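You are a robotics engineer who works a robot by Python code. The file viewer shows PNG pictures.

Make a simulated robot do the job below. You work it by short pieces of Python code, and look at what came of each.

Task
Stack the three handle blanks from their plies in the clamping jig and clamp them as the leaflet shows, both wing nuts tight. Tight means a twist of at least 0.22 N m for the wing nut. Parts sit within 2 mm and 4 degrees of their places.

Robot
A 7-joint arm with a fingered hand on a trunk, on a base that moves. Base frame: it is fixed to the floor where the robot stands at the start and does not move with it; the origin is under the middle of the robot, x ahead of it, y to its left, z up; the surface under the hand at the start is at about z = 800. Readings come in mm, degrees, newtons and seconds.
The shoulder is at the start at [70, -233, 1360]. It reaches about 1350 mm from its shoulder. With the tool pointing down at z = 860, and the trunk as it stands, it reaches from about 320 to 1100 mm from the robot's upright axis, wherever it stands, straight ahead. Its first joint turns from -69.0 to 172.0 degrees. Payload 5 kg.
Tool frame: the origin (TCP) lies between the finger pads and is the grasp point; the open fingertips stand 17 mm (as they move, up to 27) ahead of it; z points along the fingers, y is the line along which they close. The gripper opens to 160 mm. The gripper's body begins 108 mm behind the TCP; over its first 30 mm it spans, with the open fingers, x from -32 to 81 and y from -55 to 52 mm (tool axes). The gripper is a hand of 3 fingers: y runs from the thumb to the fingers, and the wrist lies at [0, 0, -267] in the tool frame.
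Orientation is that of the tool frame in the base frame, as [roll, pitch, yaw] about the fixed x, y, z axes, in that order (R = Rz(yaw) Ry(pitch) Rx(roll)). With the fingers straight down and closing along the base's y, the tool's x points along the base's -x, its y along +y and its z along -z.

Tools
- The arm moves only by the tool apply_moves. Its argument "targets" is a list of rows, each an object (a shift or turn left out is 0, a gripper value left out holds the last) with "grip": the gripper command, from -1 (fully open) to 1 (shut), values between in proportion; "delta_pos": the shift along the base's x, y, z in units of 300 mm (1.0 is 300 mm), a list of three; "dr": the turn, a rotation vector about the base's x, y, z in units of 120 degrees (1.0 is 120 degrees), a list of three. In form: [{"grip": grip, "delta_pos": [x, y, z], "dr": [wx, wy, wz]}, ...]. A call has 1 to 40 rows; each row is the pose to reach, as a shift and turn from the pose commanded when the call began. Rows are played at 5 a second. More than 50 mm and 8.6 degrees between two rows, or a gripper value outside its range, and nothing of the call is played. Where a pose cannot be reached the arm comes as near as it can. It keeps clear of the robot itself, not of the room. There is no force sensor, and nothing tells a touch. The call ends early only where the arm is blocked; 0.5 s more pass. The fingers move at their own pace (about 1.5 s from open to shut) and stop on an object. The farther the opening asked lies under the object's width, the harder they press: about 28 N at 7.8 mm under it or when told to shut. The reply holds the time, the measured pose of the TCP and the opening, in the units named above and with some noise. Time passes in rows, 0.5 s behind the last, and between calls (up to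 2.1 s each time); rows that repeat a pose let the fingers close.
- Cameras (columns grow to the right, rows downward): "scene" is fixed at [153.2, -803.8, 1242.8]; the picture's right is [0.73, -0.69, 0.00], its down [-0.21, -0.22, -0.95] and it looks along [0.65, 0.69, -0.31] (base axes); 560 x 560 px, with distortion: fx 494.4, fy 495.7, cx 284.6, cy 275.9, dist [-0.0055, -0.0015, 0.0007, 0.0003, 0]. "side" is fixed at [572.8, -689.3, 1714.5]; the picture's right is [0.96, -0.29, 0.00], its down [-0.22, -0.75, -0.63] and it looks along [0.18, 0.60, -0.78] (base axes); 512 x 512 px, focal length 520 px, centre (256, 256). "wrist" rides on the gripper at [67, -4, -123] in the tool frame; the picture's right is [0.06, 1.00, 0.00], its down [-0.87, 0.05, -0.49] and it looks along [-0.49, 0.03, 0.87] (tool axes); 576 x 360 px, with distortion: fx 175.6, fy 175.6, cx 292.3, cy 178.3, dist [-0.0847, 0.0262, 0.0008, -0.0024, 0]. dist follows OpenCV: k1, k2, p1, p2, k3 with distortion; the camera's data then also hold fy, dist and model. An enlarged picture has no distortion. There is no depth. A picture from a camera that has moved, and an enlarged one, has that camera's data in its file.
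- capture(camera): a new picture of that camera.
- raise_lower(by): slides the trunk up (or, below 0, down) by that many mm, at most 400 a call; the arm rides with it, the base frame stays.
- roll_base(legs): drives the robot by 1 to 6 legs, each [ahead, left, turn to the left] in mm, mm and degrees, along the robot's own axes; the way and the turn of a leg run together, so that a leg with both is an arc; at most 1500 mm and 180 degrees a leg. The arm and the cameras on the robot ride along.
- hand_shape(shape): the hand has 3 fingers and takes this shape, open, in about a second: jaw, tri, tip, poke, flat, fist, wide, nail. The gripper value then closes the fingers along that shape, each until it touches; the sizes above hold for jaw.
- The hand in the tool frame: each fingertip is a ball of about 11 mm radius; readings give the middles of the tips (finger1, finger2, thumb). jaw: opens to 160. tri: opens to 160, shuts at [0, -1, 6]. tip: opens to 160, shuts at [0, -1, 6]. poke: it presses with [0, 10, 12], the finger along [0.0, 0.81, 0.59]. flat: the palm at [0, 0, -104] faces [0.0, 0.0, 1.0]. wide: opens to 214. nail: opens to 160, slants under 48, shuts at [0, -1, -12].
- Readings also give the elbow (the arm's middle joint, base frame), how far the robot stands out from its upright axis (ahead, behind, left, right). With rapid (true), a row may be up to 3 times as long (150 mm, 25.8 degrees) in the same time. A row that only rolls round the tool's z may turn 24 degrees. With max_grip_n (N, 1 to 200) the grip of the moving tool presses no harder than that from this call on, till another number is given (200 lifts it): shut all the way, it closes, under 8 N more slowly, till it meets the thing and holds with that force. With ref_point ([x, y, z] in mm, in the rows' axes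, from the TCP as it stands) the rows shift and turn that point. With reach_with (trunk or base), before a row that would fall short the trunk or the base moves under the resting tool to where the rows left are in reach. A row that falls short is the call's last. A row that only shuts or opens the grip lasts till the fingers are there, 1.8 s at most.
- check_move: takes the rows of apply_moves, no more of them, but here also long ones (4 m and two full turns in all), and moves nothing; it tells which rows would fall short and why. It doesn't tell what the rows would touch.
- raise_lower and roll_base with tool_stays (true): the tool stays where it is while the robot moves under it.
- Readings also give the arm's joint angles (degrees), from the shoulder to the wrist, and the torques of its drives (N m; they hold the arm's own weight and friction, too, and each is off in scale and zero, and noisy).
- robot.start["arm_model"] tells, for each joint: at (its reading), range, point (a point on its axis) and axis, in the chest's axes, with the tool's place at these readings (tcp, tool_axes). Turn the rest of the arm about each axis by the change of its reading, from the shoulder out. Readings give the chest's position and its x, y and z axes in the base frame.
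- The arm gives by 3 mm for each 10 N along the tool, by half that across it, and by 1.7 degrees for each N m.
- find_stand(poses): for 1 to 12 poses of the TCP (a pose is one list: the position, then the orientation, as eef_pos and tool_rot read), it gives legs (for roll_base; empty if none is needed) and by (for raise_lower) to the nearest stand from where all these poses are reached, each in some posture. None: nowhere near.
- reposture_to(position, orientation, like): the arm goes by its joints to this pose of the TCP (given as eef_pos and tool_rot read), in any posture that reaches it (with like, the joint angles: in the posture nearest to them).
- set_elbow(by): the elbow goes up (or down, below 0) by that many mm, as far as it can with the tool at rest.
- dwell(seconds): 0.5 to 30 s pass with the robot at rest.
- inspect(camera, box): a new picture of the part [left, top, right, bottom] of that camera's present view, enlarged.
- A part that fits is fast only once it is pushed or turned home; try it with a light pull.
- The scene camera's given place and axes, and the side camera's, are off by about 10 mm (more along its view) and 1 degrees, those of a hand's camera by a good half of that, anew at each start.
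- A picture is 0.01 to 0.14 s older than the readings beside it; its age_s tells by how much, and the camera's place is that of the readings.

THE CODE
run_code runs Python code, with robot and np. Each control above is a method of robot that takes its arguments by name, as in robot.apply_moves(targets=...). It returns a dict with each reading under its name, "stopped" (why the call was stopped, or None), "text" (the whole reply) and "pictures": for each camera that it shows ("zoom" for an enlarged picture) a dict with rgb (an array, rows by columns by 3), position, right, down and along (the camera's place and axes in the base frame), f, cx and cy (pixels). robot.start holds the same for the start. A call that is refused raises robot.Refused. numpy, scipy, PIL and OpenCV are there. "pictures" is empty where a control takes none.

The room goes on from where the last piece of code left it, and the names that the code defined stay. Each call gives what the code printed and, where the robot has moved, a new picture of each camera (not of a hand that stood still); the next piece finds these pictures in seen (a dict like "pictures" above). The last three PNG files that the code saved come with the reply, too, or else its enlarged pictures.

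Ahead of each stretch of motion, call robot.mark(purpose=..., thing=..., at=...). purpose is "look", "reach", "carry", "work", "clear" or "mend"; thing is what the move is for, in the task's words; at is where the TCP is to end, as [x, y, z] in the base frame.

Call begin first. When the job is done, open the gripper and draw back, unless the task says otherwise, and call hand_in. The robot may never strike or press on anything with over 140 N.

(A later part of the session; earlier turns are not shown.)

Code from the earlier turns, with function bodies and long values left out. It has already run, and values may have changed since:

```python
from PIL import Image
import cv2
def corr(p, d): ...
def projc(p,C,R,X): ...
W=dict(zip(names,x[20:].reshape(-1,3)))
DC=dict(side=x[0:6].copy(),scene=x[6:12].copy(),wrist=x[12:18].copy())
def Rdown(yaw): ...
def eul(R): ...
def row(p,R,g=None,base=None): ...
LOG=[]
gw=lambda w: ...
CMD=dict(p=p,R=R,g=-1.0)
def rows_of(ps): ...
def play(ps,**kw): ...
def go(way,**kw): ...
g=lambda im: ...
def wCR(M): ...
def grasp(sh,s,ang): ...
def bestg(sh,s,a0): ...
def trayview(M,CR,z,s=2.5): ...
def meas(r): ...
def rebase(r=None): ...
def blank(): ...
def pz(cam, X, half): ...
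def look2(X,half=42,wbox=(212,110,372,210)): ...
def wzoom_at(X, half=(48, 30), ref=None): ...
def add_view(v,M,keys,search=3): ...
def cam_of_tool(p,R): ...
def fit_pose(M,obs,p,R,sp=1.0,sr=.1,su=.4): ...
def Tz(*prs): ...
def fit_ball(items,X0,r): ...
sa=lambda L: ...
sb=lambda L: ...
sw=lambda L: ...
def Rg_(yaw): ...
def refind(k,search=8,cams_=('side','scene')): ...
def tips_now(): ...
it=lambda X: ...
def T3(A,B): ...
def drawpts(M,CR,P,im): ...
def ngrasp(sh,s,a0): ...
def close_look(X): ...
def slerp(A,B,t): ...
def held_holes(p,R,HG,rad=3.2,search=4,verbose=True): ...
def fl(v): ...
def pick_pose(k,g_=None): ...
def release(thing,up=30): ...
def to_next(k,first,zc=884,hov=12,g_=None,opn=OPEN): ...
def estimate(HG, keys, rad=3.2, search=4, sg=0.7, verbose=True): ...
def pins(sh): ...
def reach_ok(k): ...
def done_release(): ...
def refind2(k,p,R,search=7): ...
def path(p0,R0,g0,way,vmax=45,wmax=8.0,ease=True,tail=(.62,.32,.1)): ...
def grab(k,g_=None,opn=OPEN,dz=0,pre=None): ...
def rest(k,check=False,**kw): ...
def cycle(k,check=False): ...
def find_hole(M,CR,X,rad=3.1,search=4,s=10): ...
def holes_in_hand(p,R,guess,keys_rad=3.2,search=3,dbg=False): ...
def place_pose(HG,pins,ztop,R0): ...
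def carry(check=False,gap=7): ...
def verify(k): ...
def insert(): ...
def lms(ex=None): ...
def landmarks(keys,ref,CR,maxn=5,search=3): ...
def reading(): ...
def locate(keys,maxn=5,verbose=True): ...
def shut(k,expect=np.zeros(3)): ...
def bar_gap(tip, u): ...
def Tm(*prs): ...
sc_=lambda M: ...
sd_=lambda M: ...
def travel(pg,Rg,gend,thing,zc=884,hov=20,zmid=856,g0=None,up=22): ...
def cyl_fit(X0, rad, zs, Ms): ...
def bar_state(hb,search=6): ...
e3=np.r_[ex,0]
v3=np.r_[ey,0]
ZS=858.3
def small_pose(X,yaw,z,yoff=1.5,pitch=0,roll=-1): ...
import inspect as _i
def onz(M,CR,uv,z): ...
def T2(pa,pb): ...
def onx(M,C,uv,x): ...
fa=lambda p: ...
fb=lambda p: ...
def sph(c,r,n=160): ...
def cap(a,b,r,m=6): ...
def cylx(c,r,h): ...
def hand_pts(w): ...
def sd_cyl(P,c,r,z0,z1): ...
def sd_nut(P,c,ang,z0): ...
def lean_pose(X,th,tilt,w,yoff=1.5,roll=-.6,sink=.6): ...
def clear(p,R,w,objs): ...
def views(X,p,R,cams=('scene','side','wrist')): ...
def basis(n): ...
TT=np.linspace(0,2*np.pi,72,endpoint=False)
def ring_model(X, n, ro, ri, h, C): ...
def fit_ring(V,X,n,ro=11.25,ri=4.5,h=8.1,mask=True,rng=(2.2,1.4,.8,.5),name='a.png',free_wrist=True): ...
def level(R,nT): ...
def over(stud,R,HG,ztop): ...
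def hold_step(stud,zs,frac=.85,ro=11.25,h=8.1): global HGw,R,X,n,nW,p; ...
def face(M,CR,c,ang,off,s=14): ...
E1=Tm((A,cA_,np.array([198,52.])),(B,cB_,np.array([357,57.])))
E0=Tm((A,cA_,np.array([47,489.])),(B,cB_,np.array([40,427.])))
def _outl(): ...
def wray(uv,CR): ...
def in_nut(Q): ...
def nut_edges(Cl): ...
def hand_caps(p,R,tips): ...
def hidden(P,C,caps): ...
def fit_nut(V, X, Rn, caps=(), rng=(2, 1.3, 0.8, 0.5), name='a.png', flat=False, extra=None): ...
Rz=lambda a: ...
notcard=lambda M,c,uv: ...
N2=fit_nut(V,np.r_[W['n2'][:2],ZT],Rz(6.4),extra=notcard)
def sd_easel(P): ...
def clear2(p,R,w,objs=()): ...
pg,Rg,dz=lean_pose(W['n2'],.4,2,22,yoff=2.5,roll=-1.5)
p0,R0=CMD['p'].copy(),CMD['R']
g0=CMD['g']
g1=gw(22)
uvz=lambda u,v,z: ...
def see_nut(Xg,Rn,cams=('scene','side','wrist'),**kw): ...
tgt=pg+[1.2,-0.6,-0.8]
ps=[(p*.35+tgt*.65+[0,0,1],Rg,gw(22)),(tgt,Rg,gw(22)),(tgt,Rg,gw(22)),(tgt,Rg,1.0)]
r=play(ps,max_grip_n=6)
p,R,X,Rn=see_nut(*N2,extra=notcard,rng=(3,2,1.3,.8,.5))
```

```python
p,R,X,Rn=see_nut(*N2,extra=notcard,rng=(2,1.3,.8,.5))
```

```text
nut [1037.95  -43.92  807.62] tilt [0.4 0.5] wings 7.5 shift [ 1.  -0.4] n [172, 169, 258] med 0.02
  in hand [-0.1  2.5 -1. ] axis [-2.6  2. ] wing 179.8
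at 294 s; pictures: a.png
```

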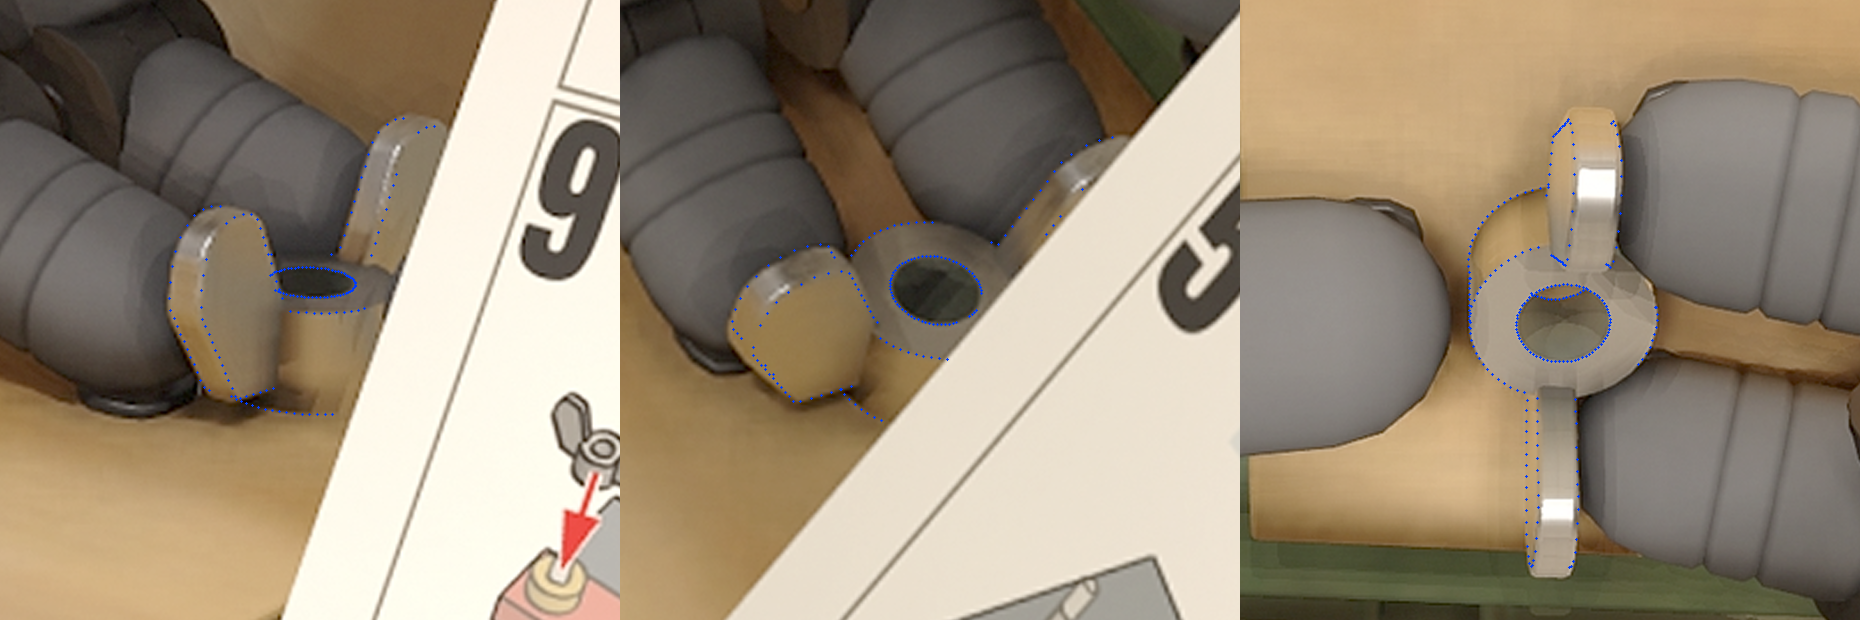

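```python
p0=CMD['p'].copy(); R0=CMD['R']
r=play([(p0+[0,0,1.8],R0,1.0)]*3,max_grip_n=8)
print(r['fingertips'],r['joint torques'])
p,R,X,Rn=see_nut(X,Rn,extra=notcard,rng=(2,1.3,.8,.5))
```

```text
t 295.4 pos [1037.9, -44.7, 806.0] rot [178.3, 2.1, -172.7] err [-2.1  2.  -0.9] [ 0.22 -0.07  0.11] w 6.4 stopped None
[[14.8, 13.1, -12.1], [-15.2, 10.8, -11.9], [-0.3, -17.0, -14.2]] [59.31, 4.48, 10.76, -4.81, -0.15, -0.38, 0.15]
nut [1037.45  -44.74  807.87] tilt [-0.6  0.2] wings 5.2 shift [1.8 0.1] n [148, 159, 230] med 0.03
  in hand [ 0.8 -0.2 -1.8] axis [-1.5  2. ] wing -177.9
at 295 s; pictures: scene, wrist, side, a.png
```

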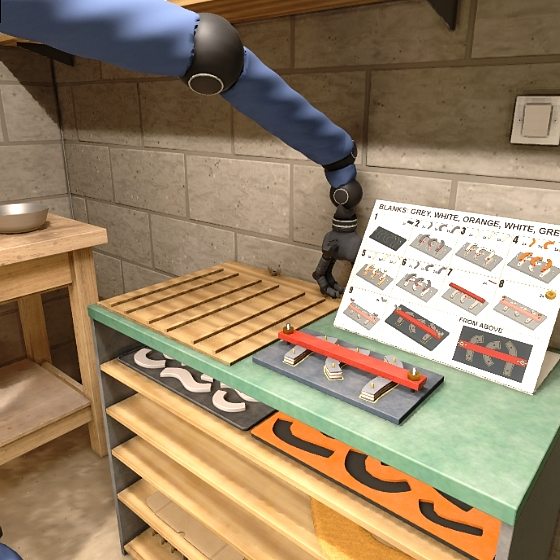

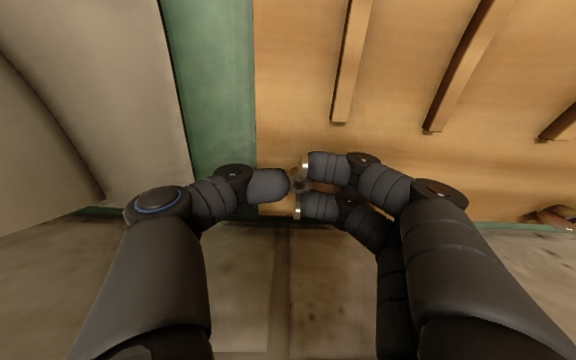

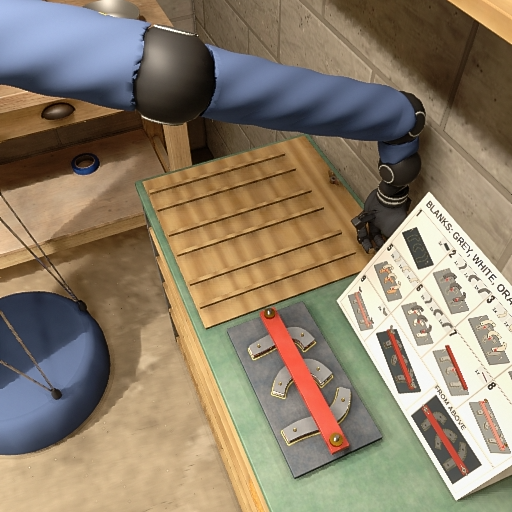

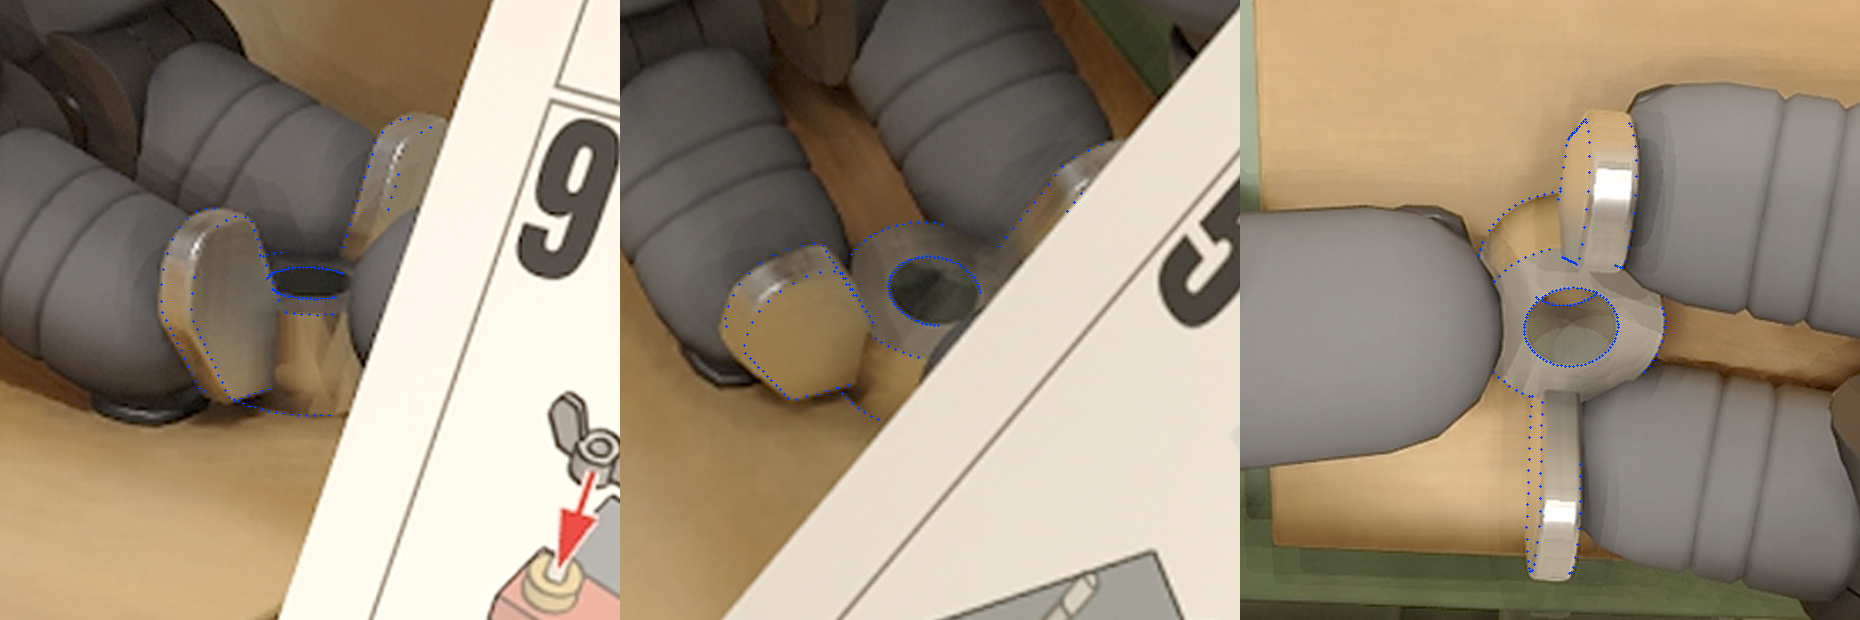

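```python
robot.mark(purpose='carry',thing='wing nut',at=[783.7,-422.6,856])
p0=CMD['p'].copy(); R0=CMD['R']; Hn=R.inv().apply(X-p); Rh=R.inv()*Rn
r=play([(p0+[0,0,z]+v3*v-e3*u,R0,1.0) for z,v,u in((5,0,0),(13,0,0),(21,3,2),(29,10,6))])
print(r['fingertips'])
p,R,_=reading()
p,R,X,Rn=see_nut(p+R.apply(Hn),R*Rh,extra=notcard,rng=(3,2,1.3,.8,.5))
```

```text
t 296.8 pos [1030.6, -36.0, 835.9] rot [178.4, 2.1, -172.7] err [-2.3  1.4  0. ] [ 0.13 -0.08  0.1 ] w 6.3 stopped None
[[14.8, 13.1, -12.1], [-15.2, 10.8, -11.9], [-0.3, -17.0, -14.2]]
nut [1030.9   -36.12  836.82] tilt [-1.3  1. ] wings 4.9 shift [ 1.3 -0.3] n [159, 184, 230] med 0.04
  in hand [-0.1  0.2 -1.2] axis [-1.   2.8] wing -177.5
at 297 s; pictures: scene, wrist, side, a.png
```

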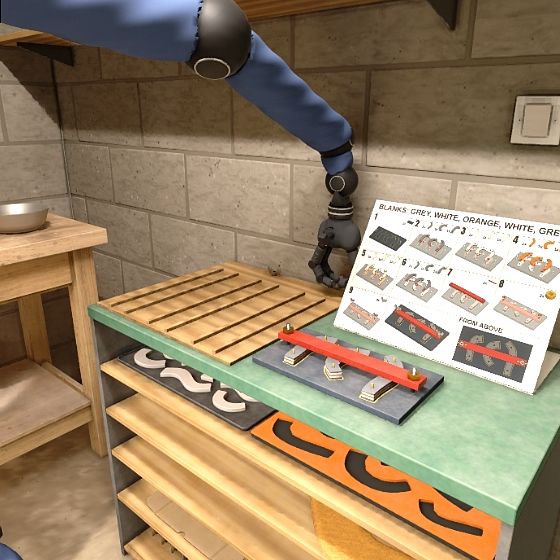

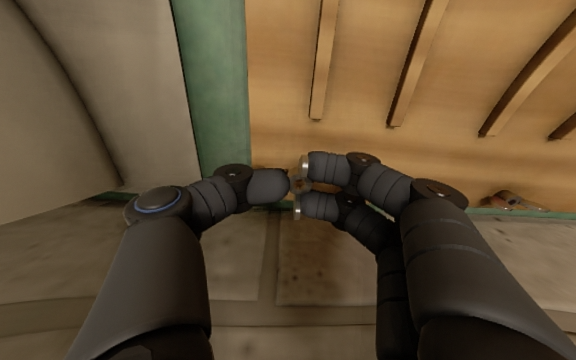

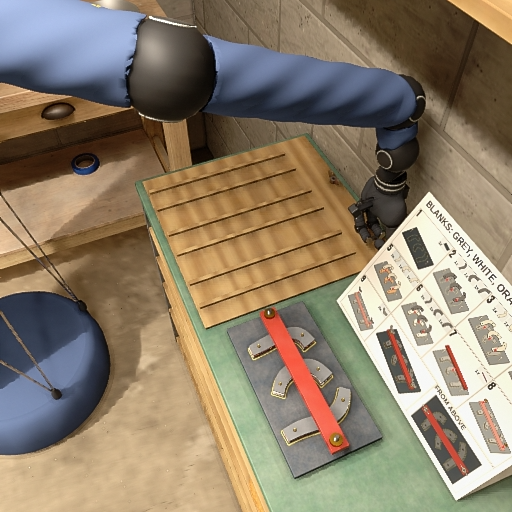

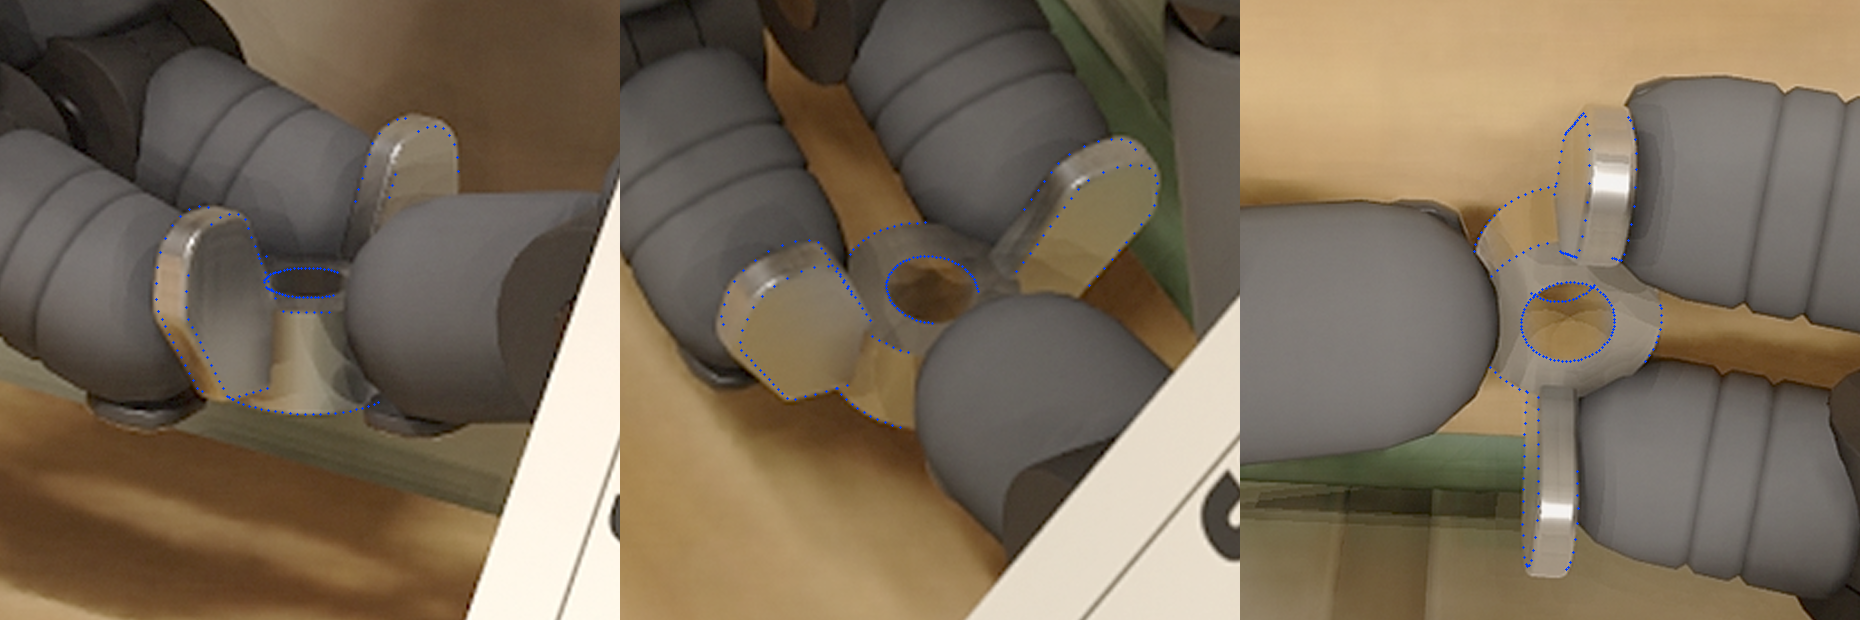

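```python
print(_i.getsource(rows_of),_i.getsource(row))
CMD.update(p=p,R=R); Hn=R.inv().apply(X-p); Rh=R.inv()*Rn; nN=Rh.apply([0,0,1.])
def nut_pose(stud,yaw,z):
    Rr=level(Rdown(yaw),nN); return np.r_[W[stud][:2],z]-Rr.apply(Hn),Rr
RL=lambda y: level(Rdown(y),nN)
ph,Rp=nut_pose('sL',371,ZS+5)
ps=go([(uvz(995,-128,862),RL(190),1),(uvz(900,-120,888),RL(222),1),(uvz(800,-170,894),RL(285),1),(ph+[6,4,20],RL(350),1),(ph,Rp,1)],vmax=36,wmax=8.3)
print(len(ps),{k:min(clear2(p_,R_,8)[k] for p_,R_,_ in ps) for k in('wall','easel')},robot.check_move(targets=rows_of(ps))['text'])
```

```text
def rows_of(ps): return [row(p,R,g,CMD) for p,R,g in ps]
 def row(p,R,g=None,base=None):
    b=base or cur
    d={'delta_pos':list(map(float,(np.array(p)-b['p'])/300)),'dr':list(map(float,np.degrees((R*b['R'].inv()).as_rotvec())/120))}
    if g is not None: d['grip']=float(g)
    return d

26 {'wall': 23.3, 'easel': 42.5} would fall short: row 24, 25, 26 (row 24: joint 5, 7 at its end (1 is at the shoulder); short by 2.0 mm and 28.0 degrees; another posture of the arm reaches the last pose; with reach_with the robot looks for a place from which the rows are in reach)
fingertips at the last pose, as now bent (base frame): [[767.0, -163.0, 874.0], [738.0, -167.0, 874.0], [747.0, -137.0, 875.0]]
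at 297 s; pictures: scene, wrist, side
```

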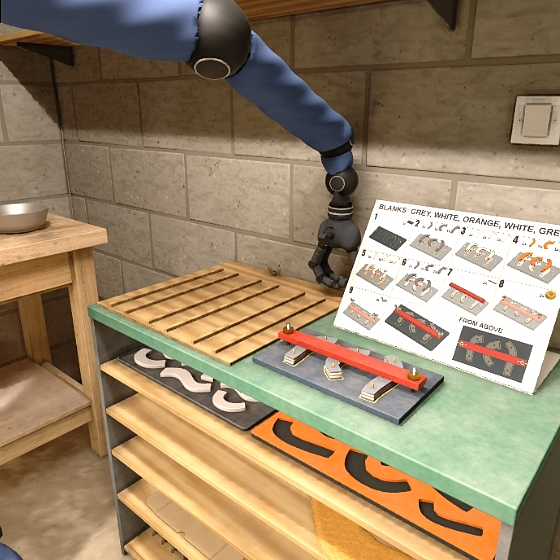

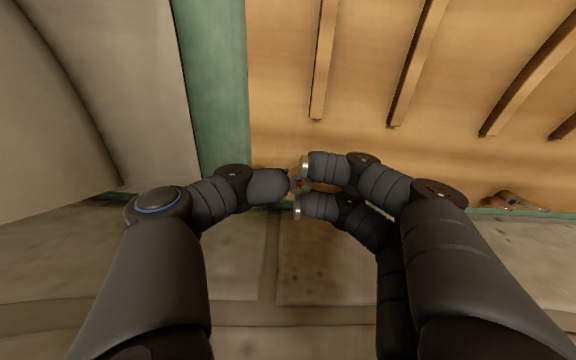

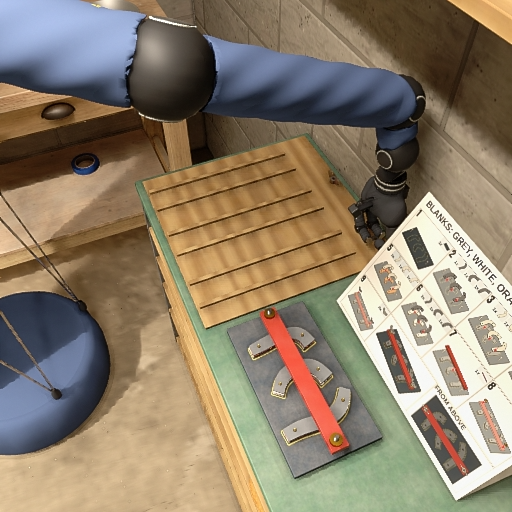

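```python
am=robot.start['arm_model']; print(am)
print(LOG[-1]['text'])
print([round(eul(R_)[2]) for _,R_,_ in ps])
for yend in(371,360,350,340):
    ph,Rp=nut_pose('sL',yend,ZS+5); f_=(yend-187)/184
    ps=go([(uvz(995,-128,862),RL(190),1),(uvz(900,-120,888),RL(187+35*f_),1),(uvz(800,-170,894),RL(187+98*f_),1),(ph+[6,4,20],RL(187+163*f_),1),(ph,Rp,1)],vmax=36,wmax=8.3)
    print(yend,len(ps),robot.check_move(targets=rows_of(ps))['text'][:200])
blank()
```

```text
{'at': [113.34, 10.9, -113.36, 105.05, -66.19, 17.18, 93.07], 'range': [[-66.0, 170.0], [-23.0, 147.0], [-147.0, 147.0], [2.0, 144.0], [-84.0, 84.0], [-115.0, 115.0], [-172.0, 172.0]], 'point': [[63.4, -142.7, 1.1], [63.4, -230.7, 1.3], [215.0, -262.4, 67.6], [580.6, -302.5, 211.3], [647.6, 89.2, 58.3], [676.2, 90.5, -31.5], [676.7, 90.3, -86.5]], 'axis': [[0.0, -1.0, 0.0019], [0.4006, -0.0017, -0.9163], [0.8997, -0.1883, 0.3937], [-0.299, 0.3911, 0.8704], [0.9514, 0.052, 0.3035], [-0.0536, 0.9986, -0.0032], [0.0087, -0.0027, -1.0]], 'slides': [False, False, False, False, False, False, False], 'tcp': [678.6, 89.8, -298.2], 'tool_axes': [[-1.0, -0.0001, -0.0087], [-0.0001, 1.0, -0.0027], [0.0087, -0.0027, -1.0]]}
time: 296.8
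eef_pos: [1030.6, -36.0, 835.9]
tool_rot: [178.4, 2.1, -172.7]
width: 6.3
shape: nail
fingertips: [[14.8, 13.1, -12.1], [-15.2, 10.8, -11.9], [-0.3, -17.0, -14.2]]
joint angles: [80.3, 26.3, -112.8, 43.9, -61.6, 13.4, 16.3]
joint torques: [59.05, 3.57, 12.36, -5.25, -0.43, -0.35, 0.04]
elbow: [620.1, -104.5, 1373.6]
joints allow a turn about the tool's z of: [180.0, -210.0]
trunk travel left (down, up): [-862.0, 78.0]
robot x, y, heading: [32.2, 342.1, 0.7]
stands out: [1035.0, 280.0, 280.0, 545.0]
chest position: [45.1, 336.1, 1473.2]
chest axes: [[0.9999, 0.0117, -0.0059], [-0.0117, 0.9999, 0.004], [0.0059, -0.0039, 1.0]]
[-172, -169, -162, -153, -145, -137, -129, -121, -112, -104, -96, -88, -80, -71, -63, -55, -47, -39, -30, -22, -14, -6, 2, 8, 10, 11]
371 26 would fall short: row 24, 25, 26 (row 24: joint 5, 7 at its end (1 is at the shoulder); short by 2.0 mm and 28.0 degrees; another posture of the arm reaches the last pose; with reach_with the robot lo
360 25 every row is in reach
fingertips at the last pose, as now bent (base frame): [[765.0, -167.0, 874.0], [735.0, -164.0, 874.0], [750.0, -136.0, 875.0]]
350 24 every row is in reach
fingertips at the last pose, as now bent (base frame): [[763.0, -169.0, 874.0], [734.0, -162.0, 874.0], [754.0, -137.0, 875.0]]
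340 23 every row is in reach
fingertips at the last pose, as now bent (base frame): [[760.0, -171.0, 874.0], [733.0, -159.0, 874.0], [757.0, -138.0, 875.0]]
at 297 s; pictures: scene, wrist, side, z.png
```

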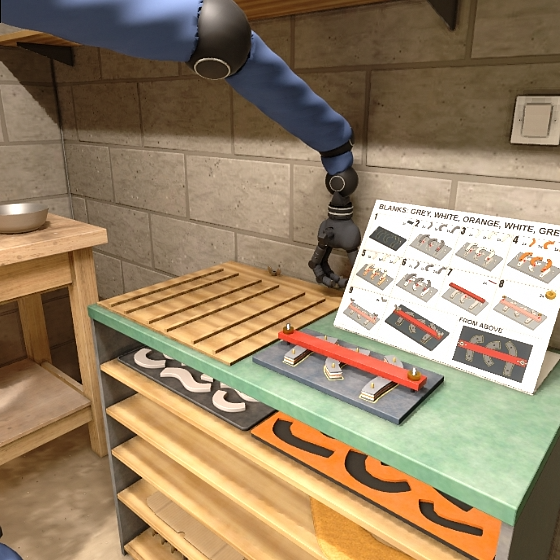

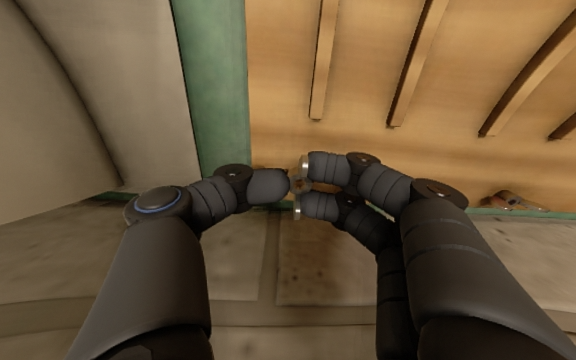

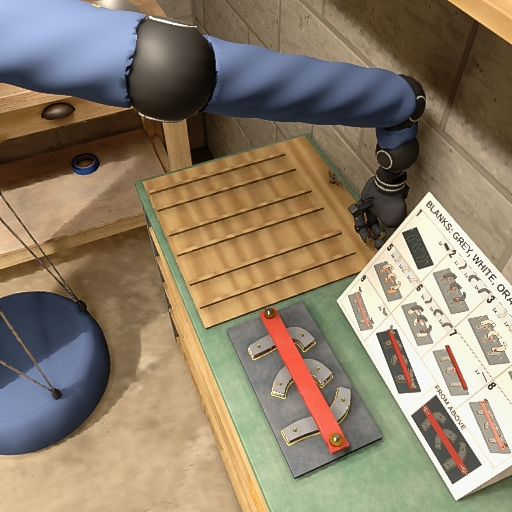

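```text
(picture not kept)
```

```python
def rows_of(ps):
    rows=[row(p,R,g,CMD) for p,R,g in ps]; prev=np.zeros(3)
    for r_ in rows:
        v=np.array(r_['dr'])*120; n=np.linalg.norm(v)
        if n>1e-6: v=min([v*(1+360*k/n) for k in(0,-1,1)],key=lambda a:np.linalg.norm(a-prev))
        prev=v; r_['dr']=list(map(float,v/120))
    return rows
yend=362; ph,Rp=nut_pose('sL',yend,ZS+5); f_=(yend-187)/184
ps=go([(uvz(995,-128,862),RL(190),1),(uvz(900,-120,888),RL(187+35*f_),1),(uvz(800,-170,894),RL(187+98*f_),1),(ph+[6,4,20],RL(187+163*f_),1),(ph,Rp,1)],vmax=36,wmax=8.3)
t=robot.check_move(targets=rows_of(ps))['text']; print(len(ps),t[:60]); assert t.startswith('every')
robot.mark(purpose='carry',thing='wing nut',at=fl(nut_pose('sL',yend,857)[0]))
r=play(ps); print(r['fingertips'],r['joint angles'],r['joints allow a turn about the tool\'s z of'])
p,R,_=reading()
p,R,X,Rn=see_nut(p+R.apply(Hn),R*Rh,rng=(3,2,1.3,.8,.5)); print('vs stud',(X-W['sL']).round(2))
```

```text
25 every row is in reach
fingertips at the last pose, as now be
t 302.9 pos [751.1, -153.5, 861.9] rot [177.4, 1.2, 2.1] err [ 0.1 -0.1 -0.2] [0.17 0.23 0.12] w 6.4 stopped None
[[15.2, 11.9, -11.2], [-15.0, 12.3, -11.4], [-0.3, -17.0, -14.2]] [91.2, 55.6, -123.8, 94.2, -59.8, -3.4, -143.3] [320.0, -30.0]
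nut [ 751.01 -154.47  863.64] tilt [-1.   1.6] wings -179.6 shift [ 0.3 -0.3] n [61, 36, 236] med 0.03
  in hand [ 0.5  1.4 -1.9] axis [-2.1  1. ] wing -178.2
vs stud [ 0.06 -0.87  5.38]
at 303 s; pictures: scene, wrist, side, a.png
```

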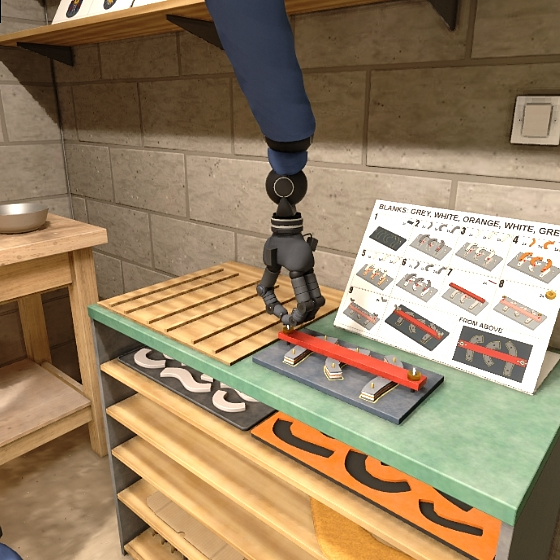

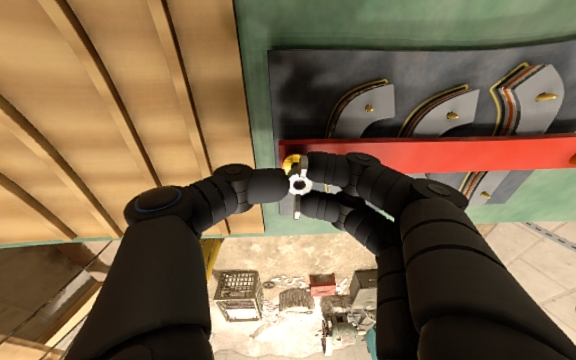

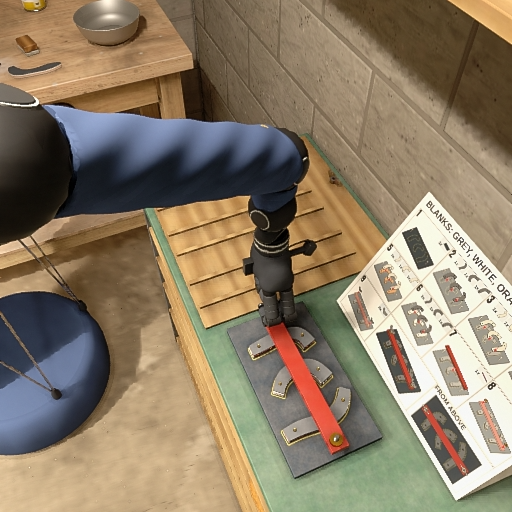

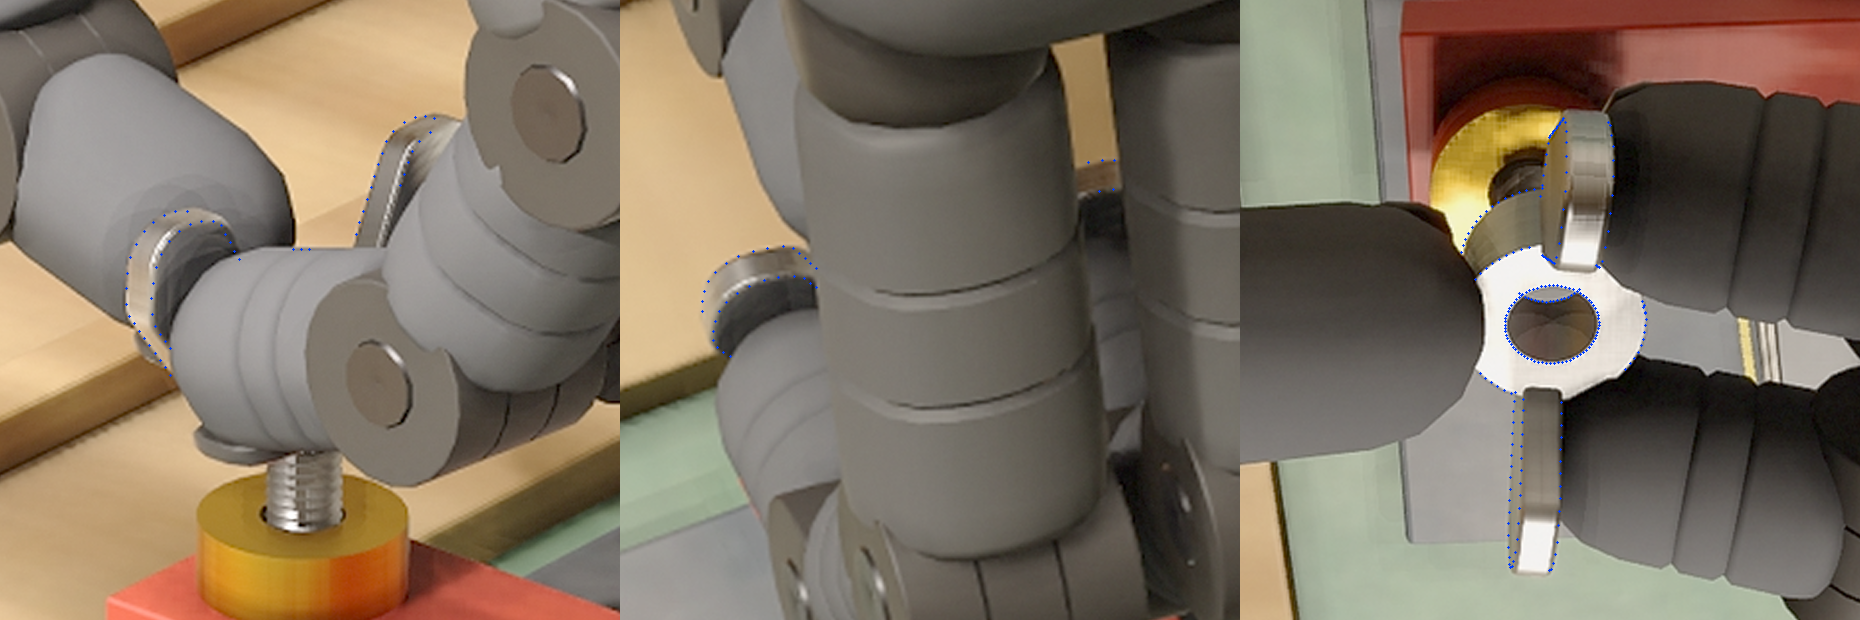

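```python
def overlay(stud,wk,X,Rn,p,R,sh=(0,0)):
    ims=[]
    for c in('scene','side','wrist'):
        if c=='wrist': M=wzoom_at(W[stud]+[0,0,3],half=(48,40)); CR=cam_of_tool(p,R); o=CR[1][:,:2]@np.array(sh)
        else: M=pz(c,W[stud]+[0,0,3],24); CR=corr(M,DC[c]); o=0
        k=M['f']/np.linalg.norm(X-CR[0]); c0=projc(M,*CR,W[stud]+[0,0,1])[0]; z=620/(2*26*k)
        im=cv2.warpAffine(g(M['rgb']),np.array([[z,0,310-z*c0[0]],[0,z,310-z*c0[1]]]),(620,620),flags=cv2.INTER_CUBIC)
        cir=np.c_[np.cos(TT),np.sin(TT),0*TT]
        for P,col in((W[wk]+cir*11.25,(0,60,255)),(W[wk]+cir*4.5,(0,60,255)),(W[stud]+cir*3,(0,255,0)),(X+Rn.apply(cir*4.5+[0,0,11]),(255,0,255)),(X+Rn.apply(cir*9),(255,0,255))):
            for u_ in (projc(M,*CR,P+o)-c0)*z+310: cv2.circle(im,(int(round(u_[0])),int(round(u_[1]))),1,col,-1)
        ims.append(im)
    Image.fromarray(np.hstack(ims)).save('a.png')
overlay('sL','wL',X,Rn,p,R,(.3,-.3))
```

```text
at 303 s; pictures: a.png
```

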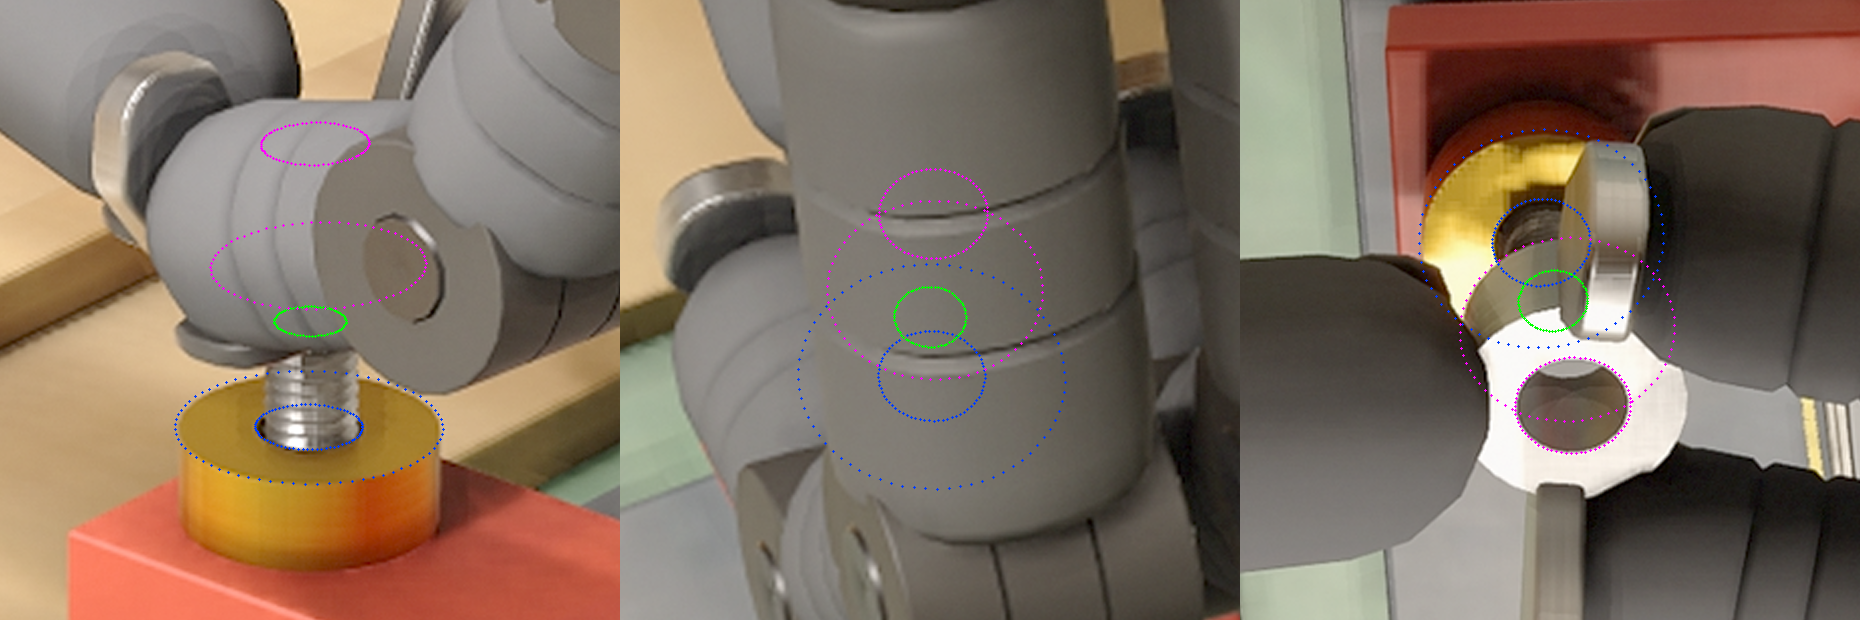

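```python
W['sL']=np.array([751.1,-153.45,858.3])
CMD.update(p=p,R=R); Hn=R.inv().apply(X-p); Rh=R.inv()*Rn; nN=Rh.apply([0,0,1.])
Rm=slerp(R,level(R,nN),.7)
at=lambda stud,Rr,z: np.r_[W[stud][:2],z]-Rr.apply(Hn)
r=play([(at('sL',Rm,z),Rm,1) for z in(ZS+2.5,ZS,ZS-2.5)]); print(r['fingertips'],r['joint torques'])
p,R,_=reading()
p,R,X,Rn=see_nut(p+R.apply(Hn),R*Rh,rng=(2,1.3,.8,.5)); print('vs stud',(X-W['sL']).round(2))
```

```text
t 303.7 pos [749.8, -152.3, 853.3] rot [178.5, 1.5, 2.2] err [-0.7 -0.2 -0.6] [ 0.01 -0.36  0.1 ] w 6.4 stopped None
[[15.2, 11.9, -11.2], [-15.0, 12.3, -11.4], [-0.3, -17.0, -14.2]] [40.13, 1.58, 17.99, -0.89, -0.61, -0.24, 0.29]
nut [ 750.54 -153.1   855.63] tilt [-1.2  1.3] wings -179.5 shift [-0.   0.3] n [67, 32, 238] med 0.04
  in hand [ 1.5  1.8 -2.1] axis [-2.7  0.2] wing -178.2
vs stud [-0.56  0.35 -2.67]
at 304 s; pictures: scene, wrist, side, a.png
```

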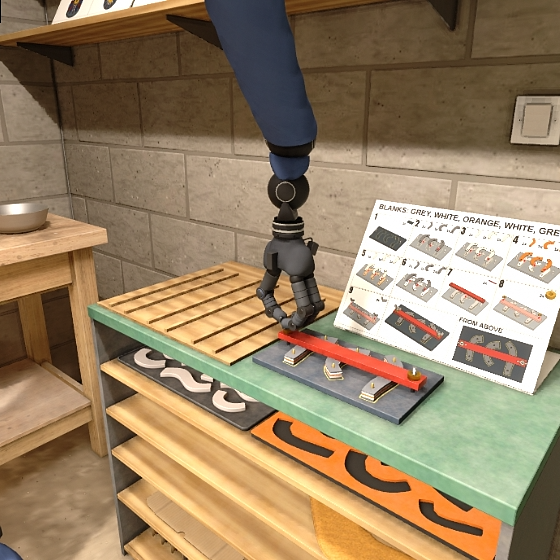

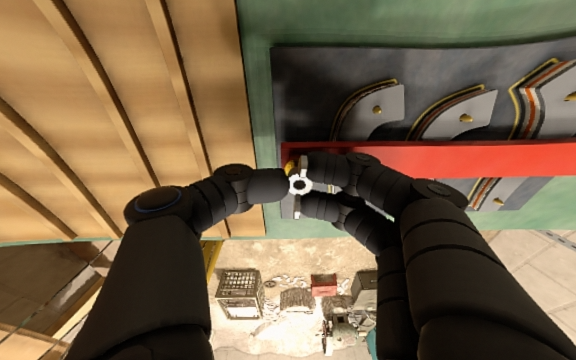

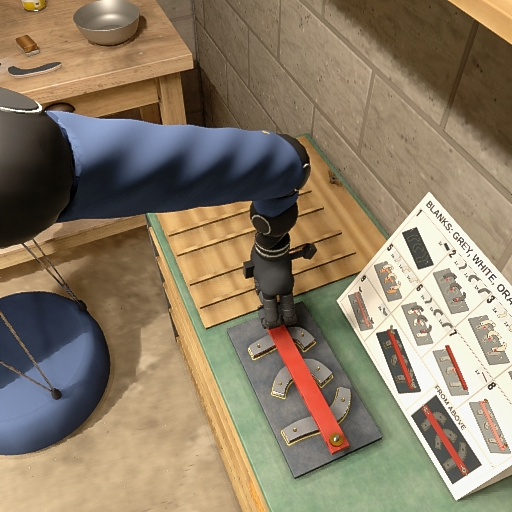

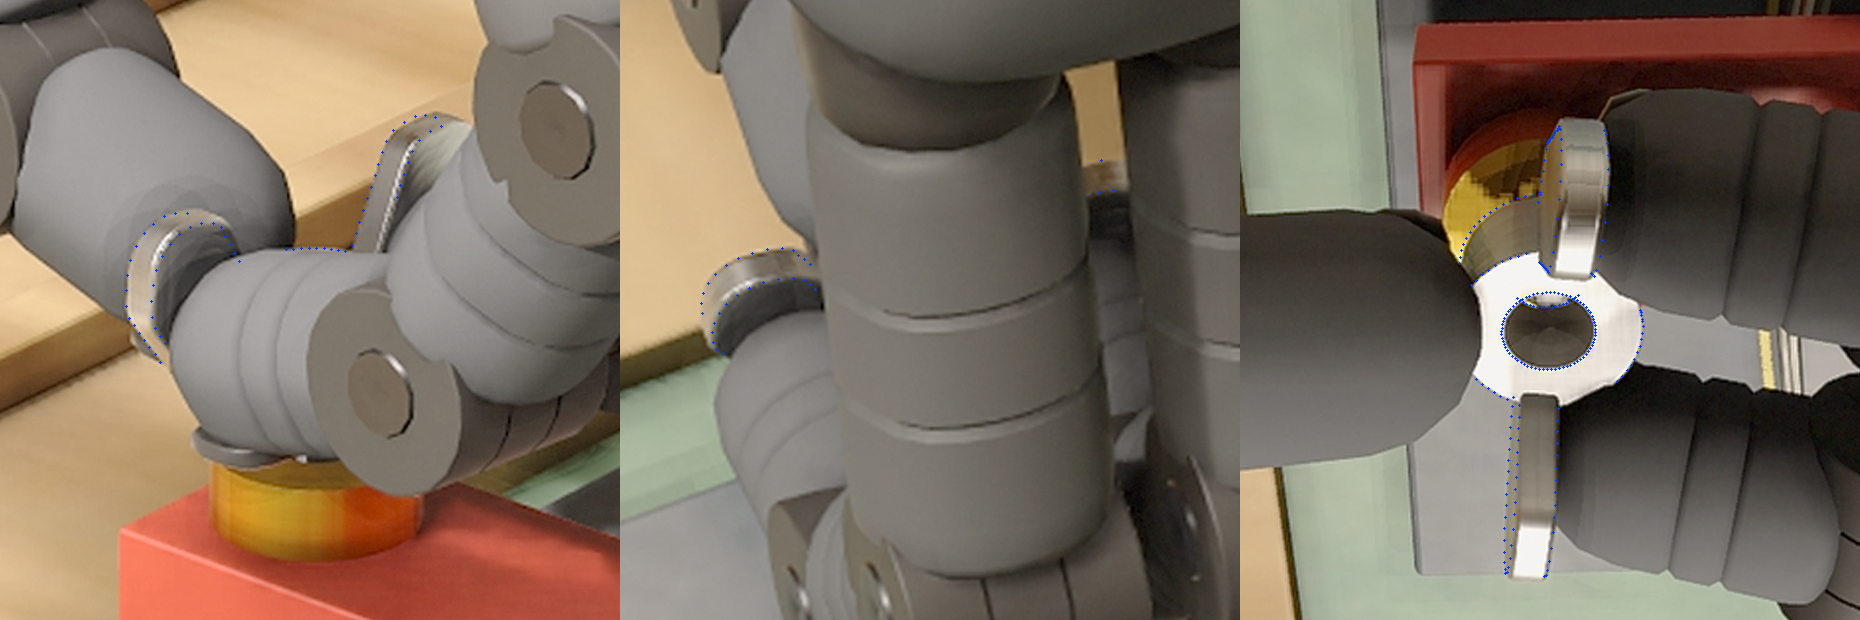

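```python
robot.mark(purpose='work',thing='wing nut',at=fl(CMD['p']-[0,0,3]))
p0=CMD['p'].copy()
r=play([(p0+[.3,-.2,-z],CMD['R'],1) for z in(1.5,3)]); print(r['fingertips'],r['joint torques'])
p,R,_=reading()
p,R,X,Rn=see_nut(X-[0,0,1.5],Rn,rng=(3,2,1.3,.8,.5)); print('vs stud',(X-W['sL']).round(2))
```

```text
t 304.3 pos [750.0, -152.8, 851.9] rot [178.5, 1.5, 2.2] err [-0.8 -0.5  1. ] [ 0.01 -0.36  0.1 ] w 6.5 stopped None
[[15.2, 11.9, -11.2], [-15.0, 12.3, -11.4], [-0.3, -17.0, -14.2]] [38.03, -0.96, 17.38, 1.33, -0.44, 0.47, 0.18]
nut [ 750.82 -153.66  853.6 ] tilt [-0.3  0.1] wings -179.3 shift [0.3 0.1] n [67, 35, 237] med 0.04
  in hand [ 0.8  1.5 -1.9] axis [-1.8  1.4] wing -178.5
vs stud [-0.28 -0.21 -4.7 ]
at 304 s; pictures: scene, wrist, side, a.png
```

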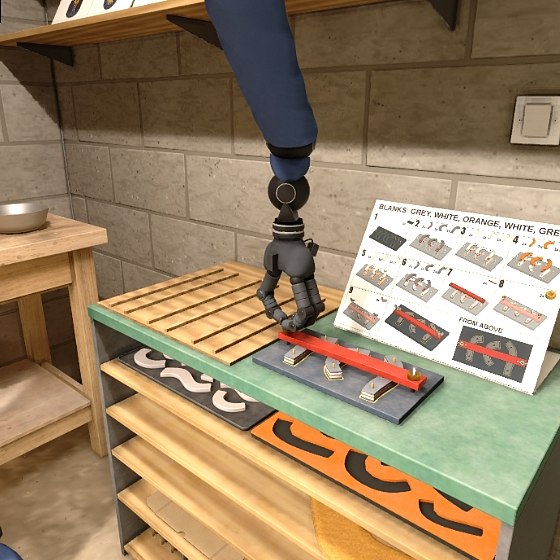

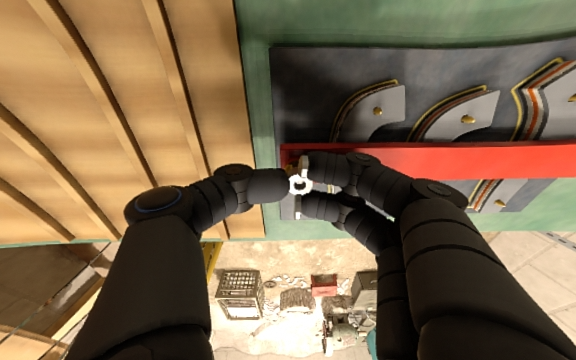

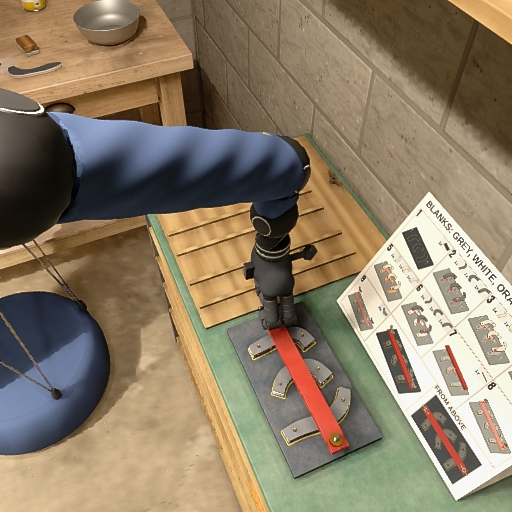

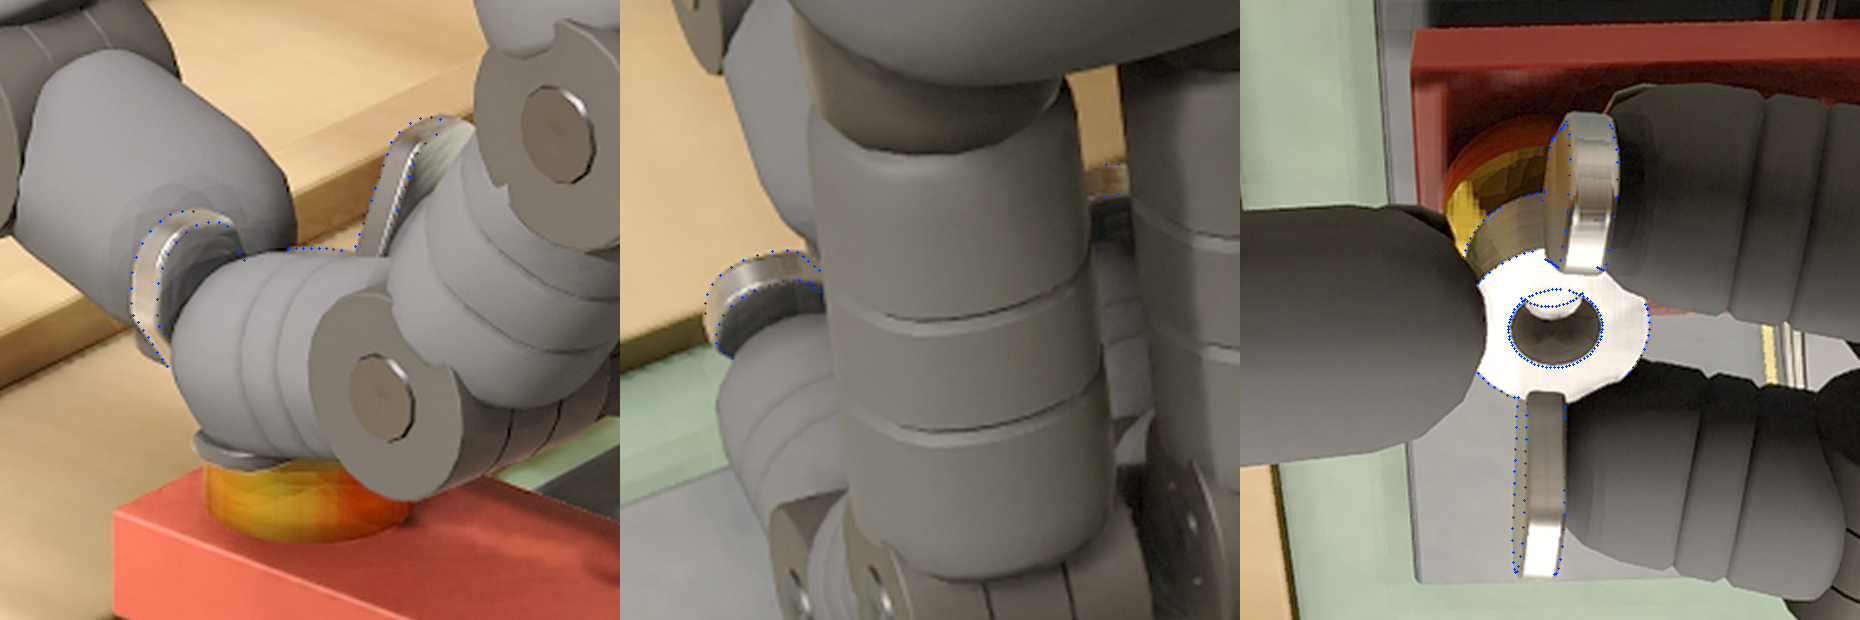

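```python
def twist(angs,dzs,H,g_=1,**kw):
    p0,R0=CMD['p'].copy(),CMD['R']; c=p0+R0.apply(H); ps=[]
    for a_,z_ in zip(angs,dzs):
        Rr=Rz(-a_)*R0; ps.append((c-Rr.apply(H)+[0,0,z_],Rr,g_))
    r=play(ps,**kw); print(r['fingertips'],r['joint angles'],r['joint torques']); return r
Hc=np.array([.4,.9,-2.])
robot.mark(purpose='work',thing='wing nut',at=fl(CMD['p']-[0,0,1]))
angs=np.r_[4,np.arange(12.4,150,8.4)]; 
r=twist(angs,-angs/360*1.25-.3,Hc)
p,R,X,Rn=see_nut(X-[0,0,.5],Rz(-angs[-1])*Rn,rng=(3,2,1.3,.8,.5)); print('turned',angs[-1],'vs stud',(X-W['sL']).round(2))
```

```text
t 308.2 pos [752.3, -154.2, 852.1] rot [178.1, 1.7, -145.1] err [ 0.2 -0.6  2.1] [ 0.24  0.36 -0.39] w 6.2 stopped None
[[15.2, 11.9, -11.2], [-15.0, 12.3, -11.4], [-0.3, -16.2, -13.2]] [77.5, 60.6, -103.9, 92.1, -63.7, -5.3, -3.7] [35.41, 7.07, 18.01, 1.15, -0.27, -0.36, -0.36]
nut [ 750.94 -153.84  853.2 ] tilt [0.4 0.6] wings 35.8 shift [0.8 0.8] n [170, 219, 224] med 0.04
  in hand [ 1.   0.8 -1.1] axis [-2.4  2.1] wing 179.3
turned 146.8 vs stud [-0.16 -0.39 -5.1 ]
at 308 s; pictures: scene, wrist, side, a.png
```

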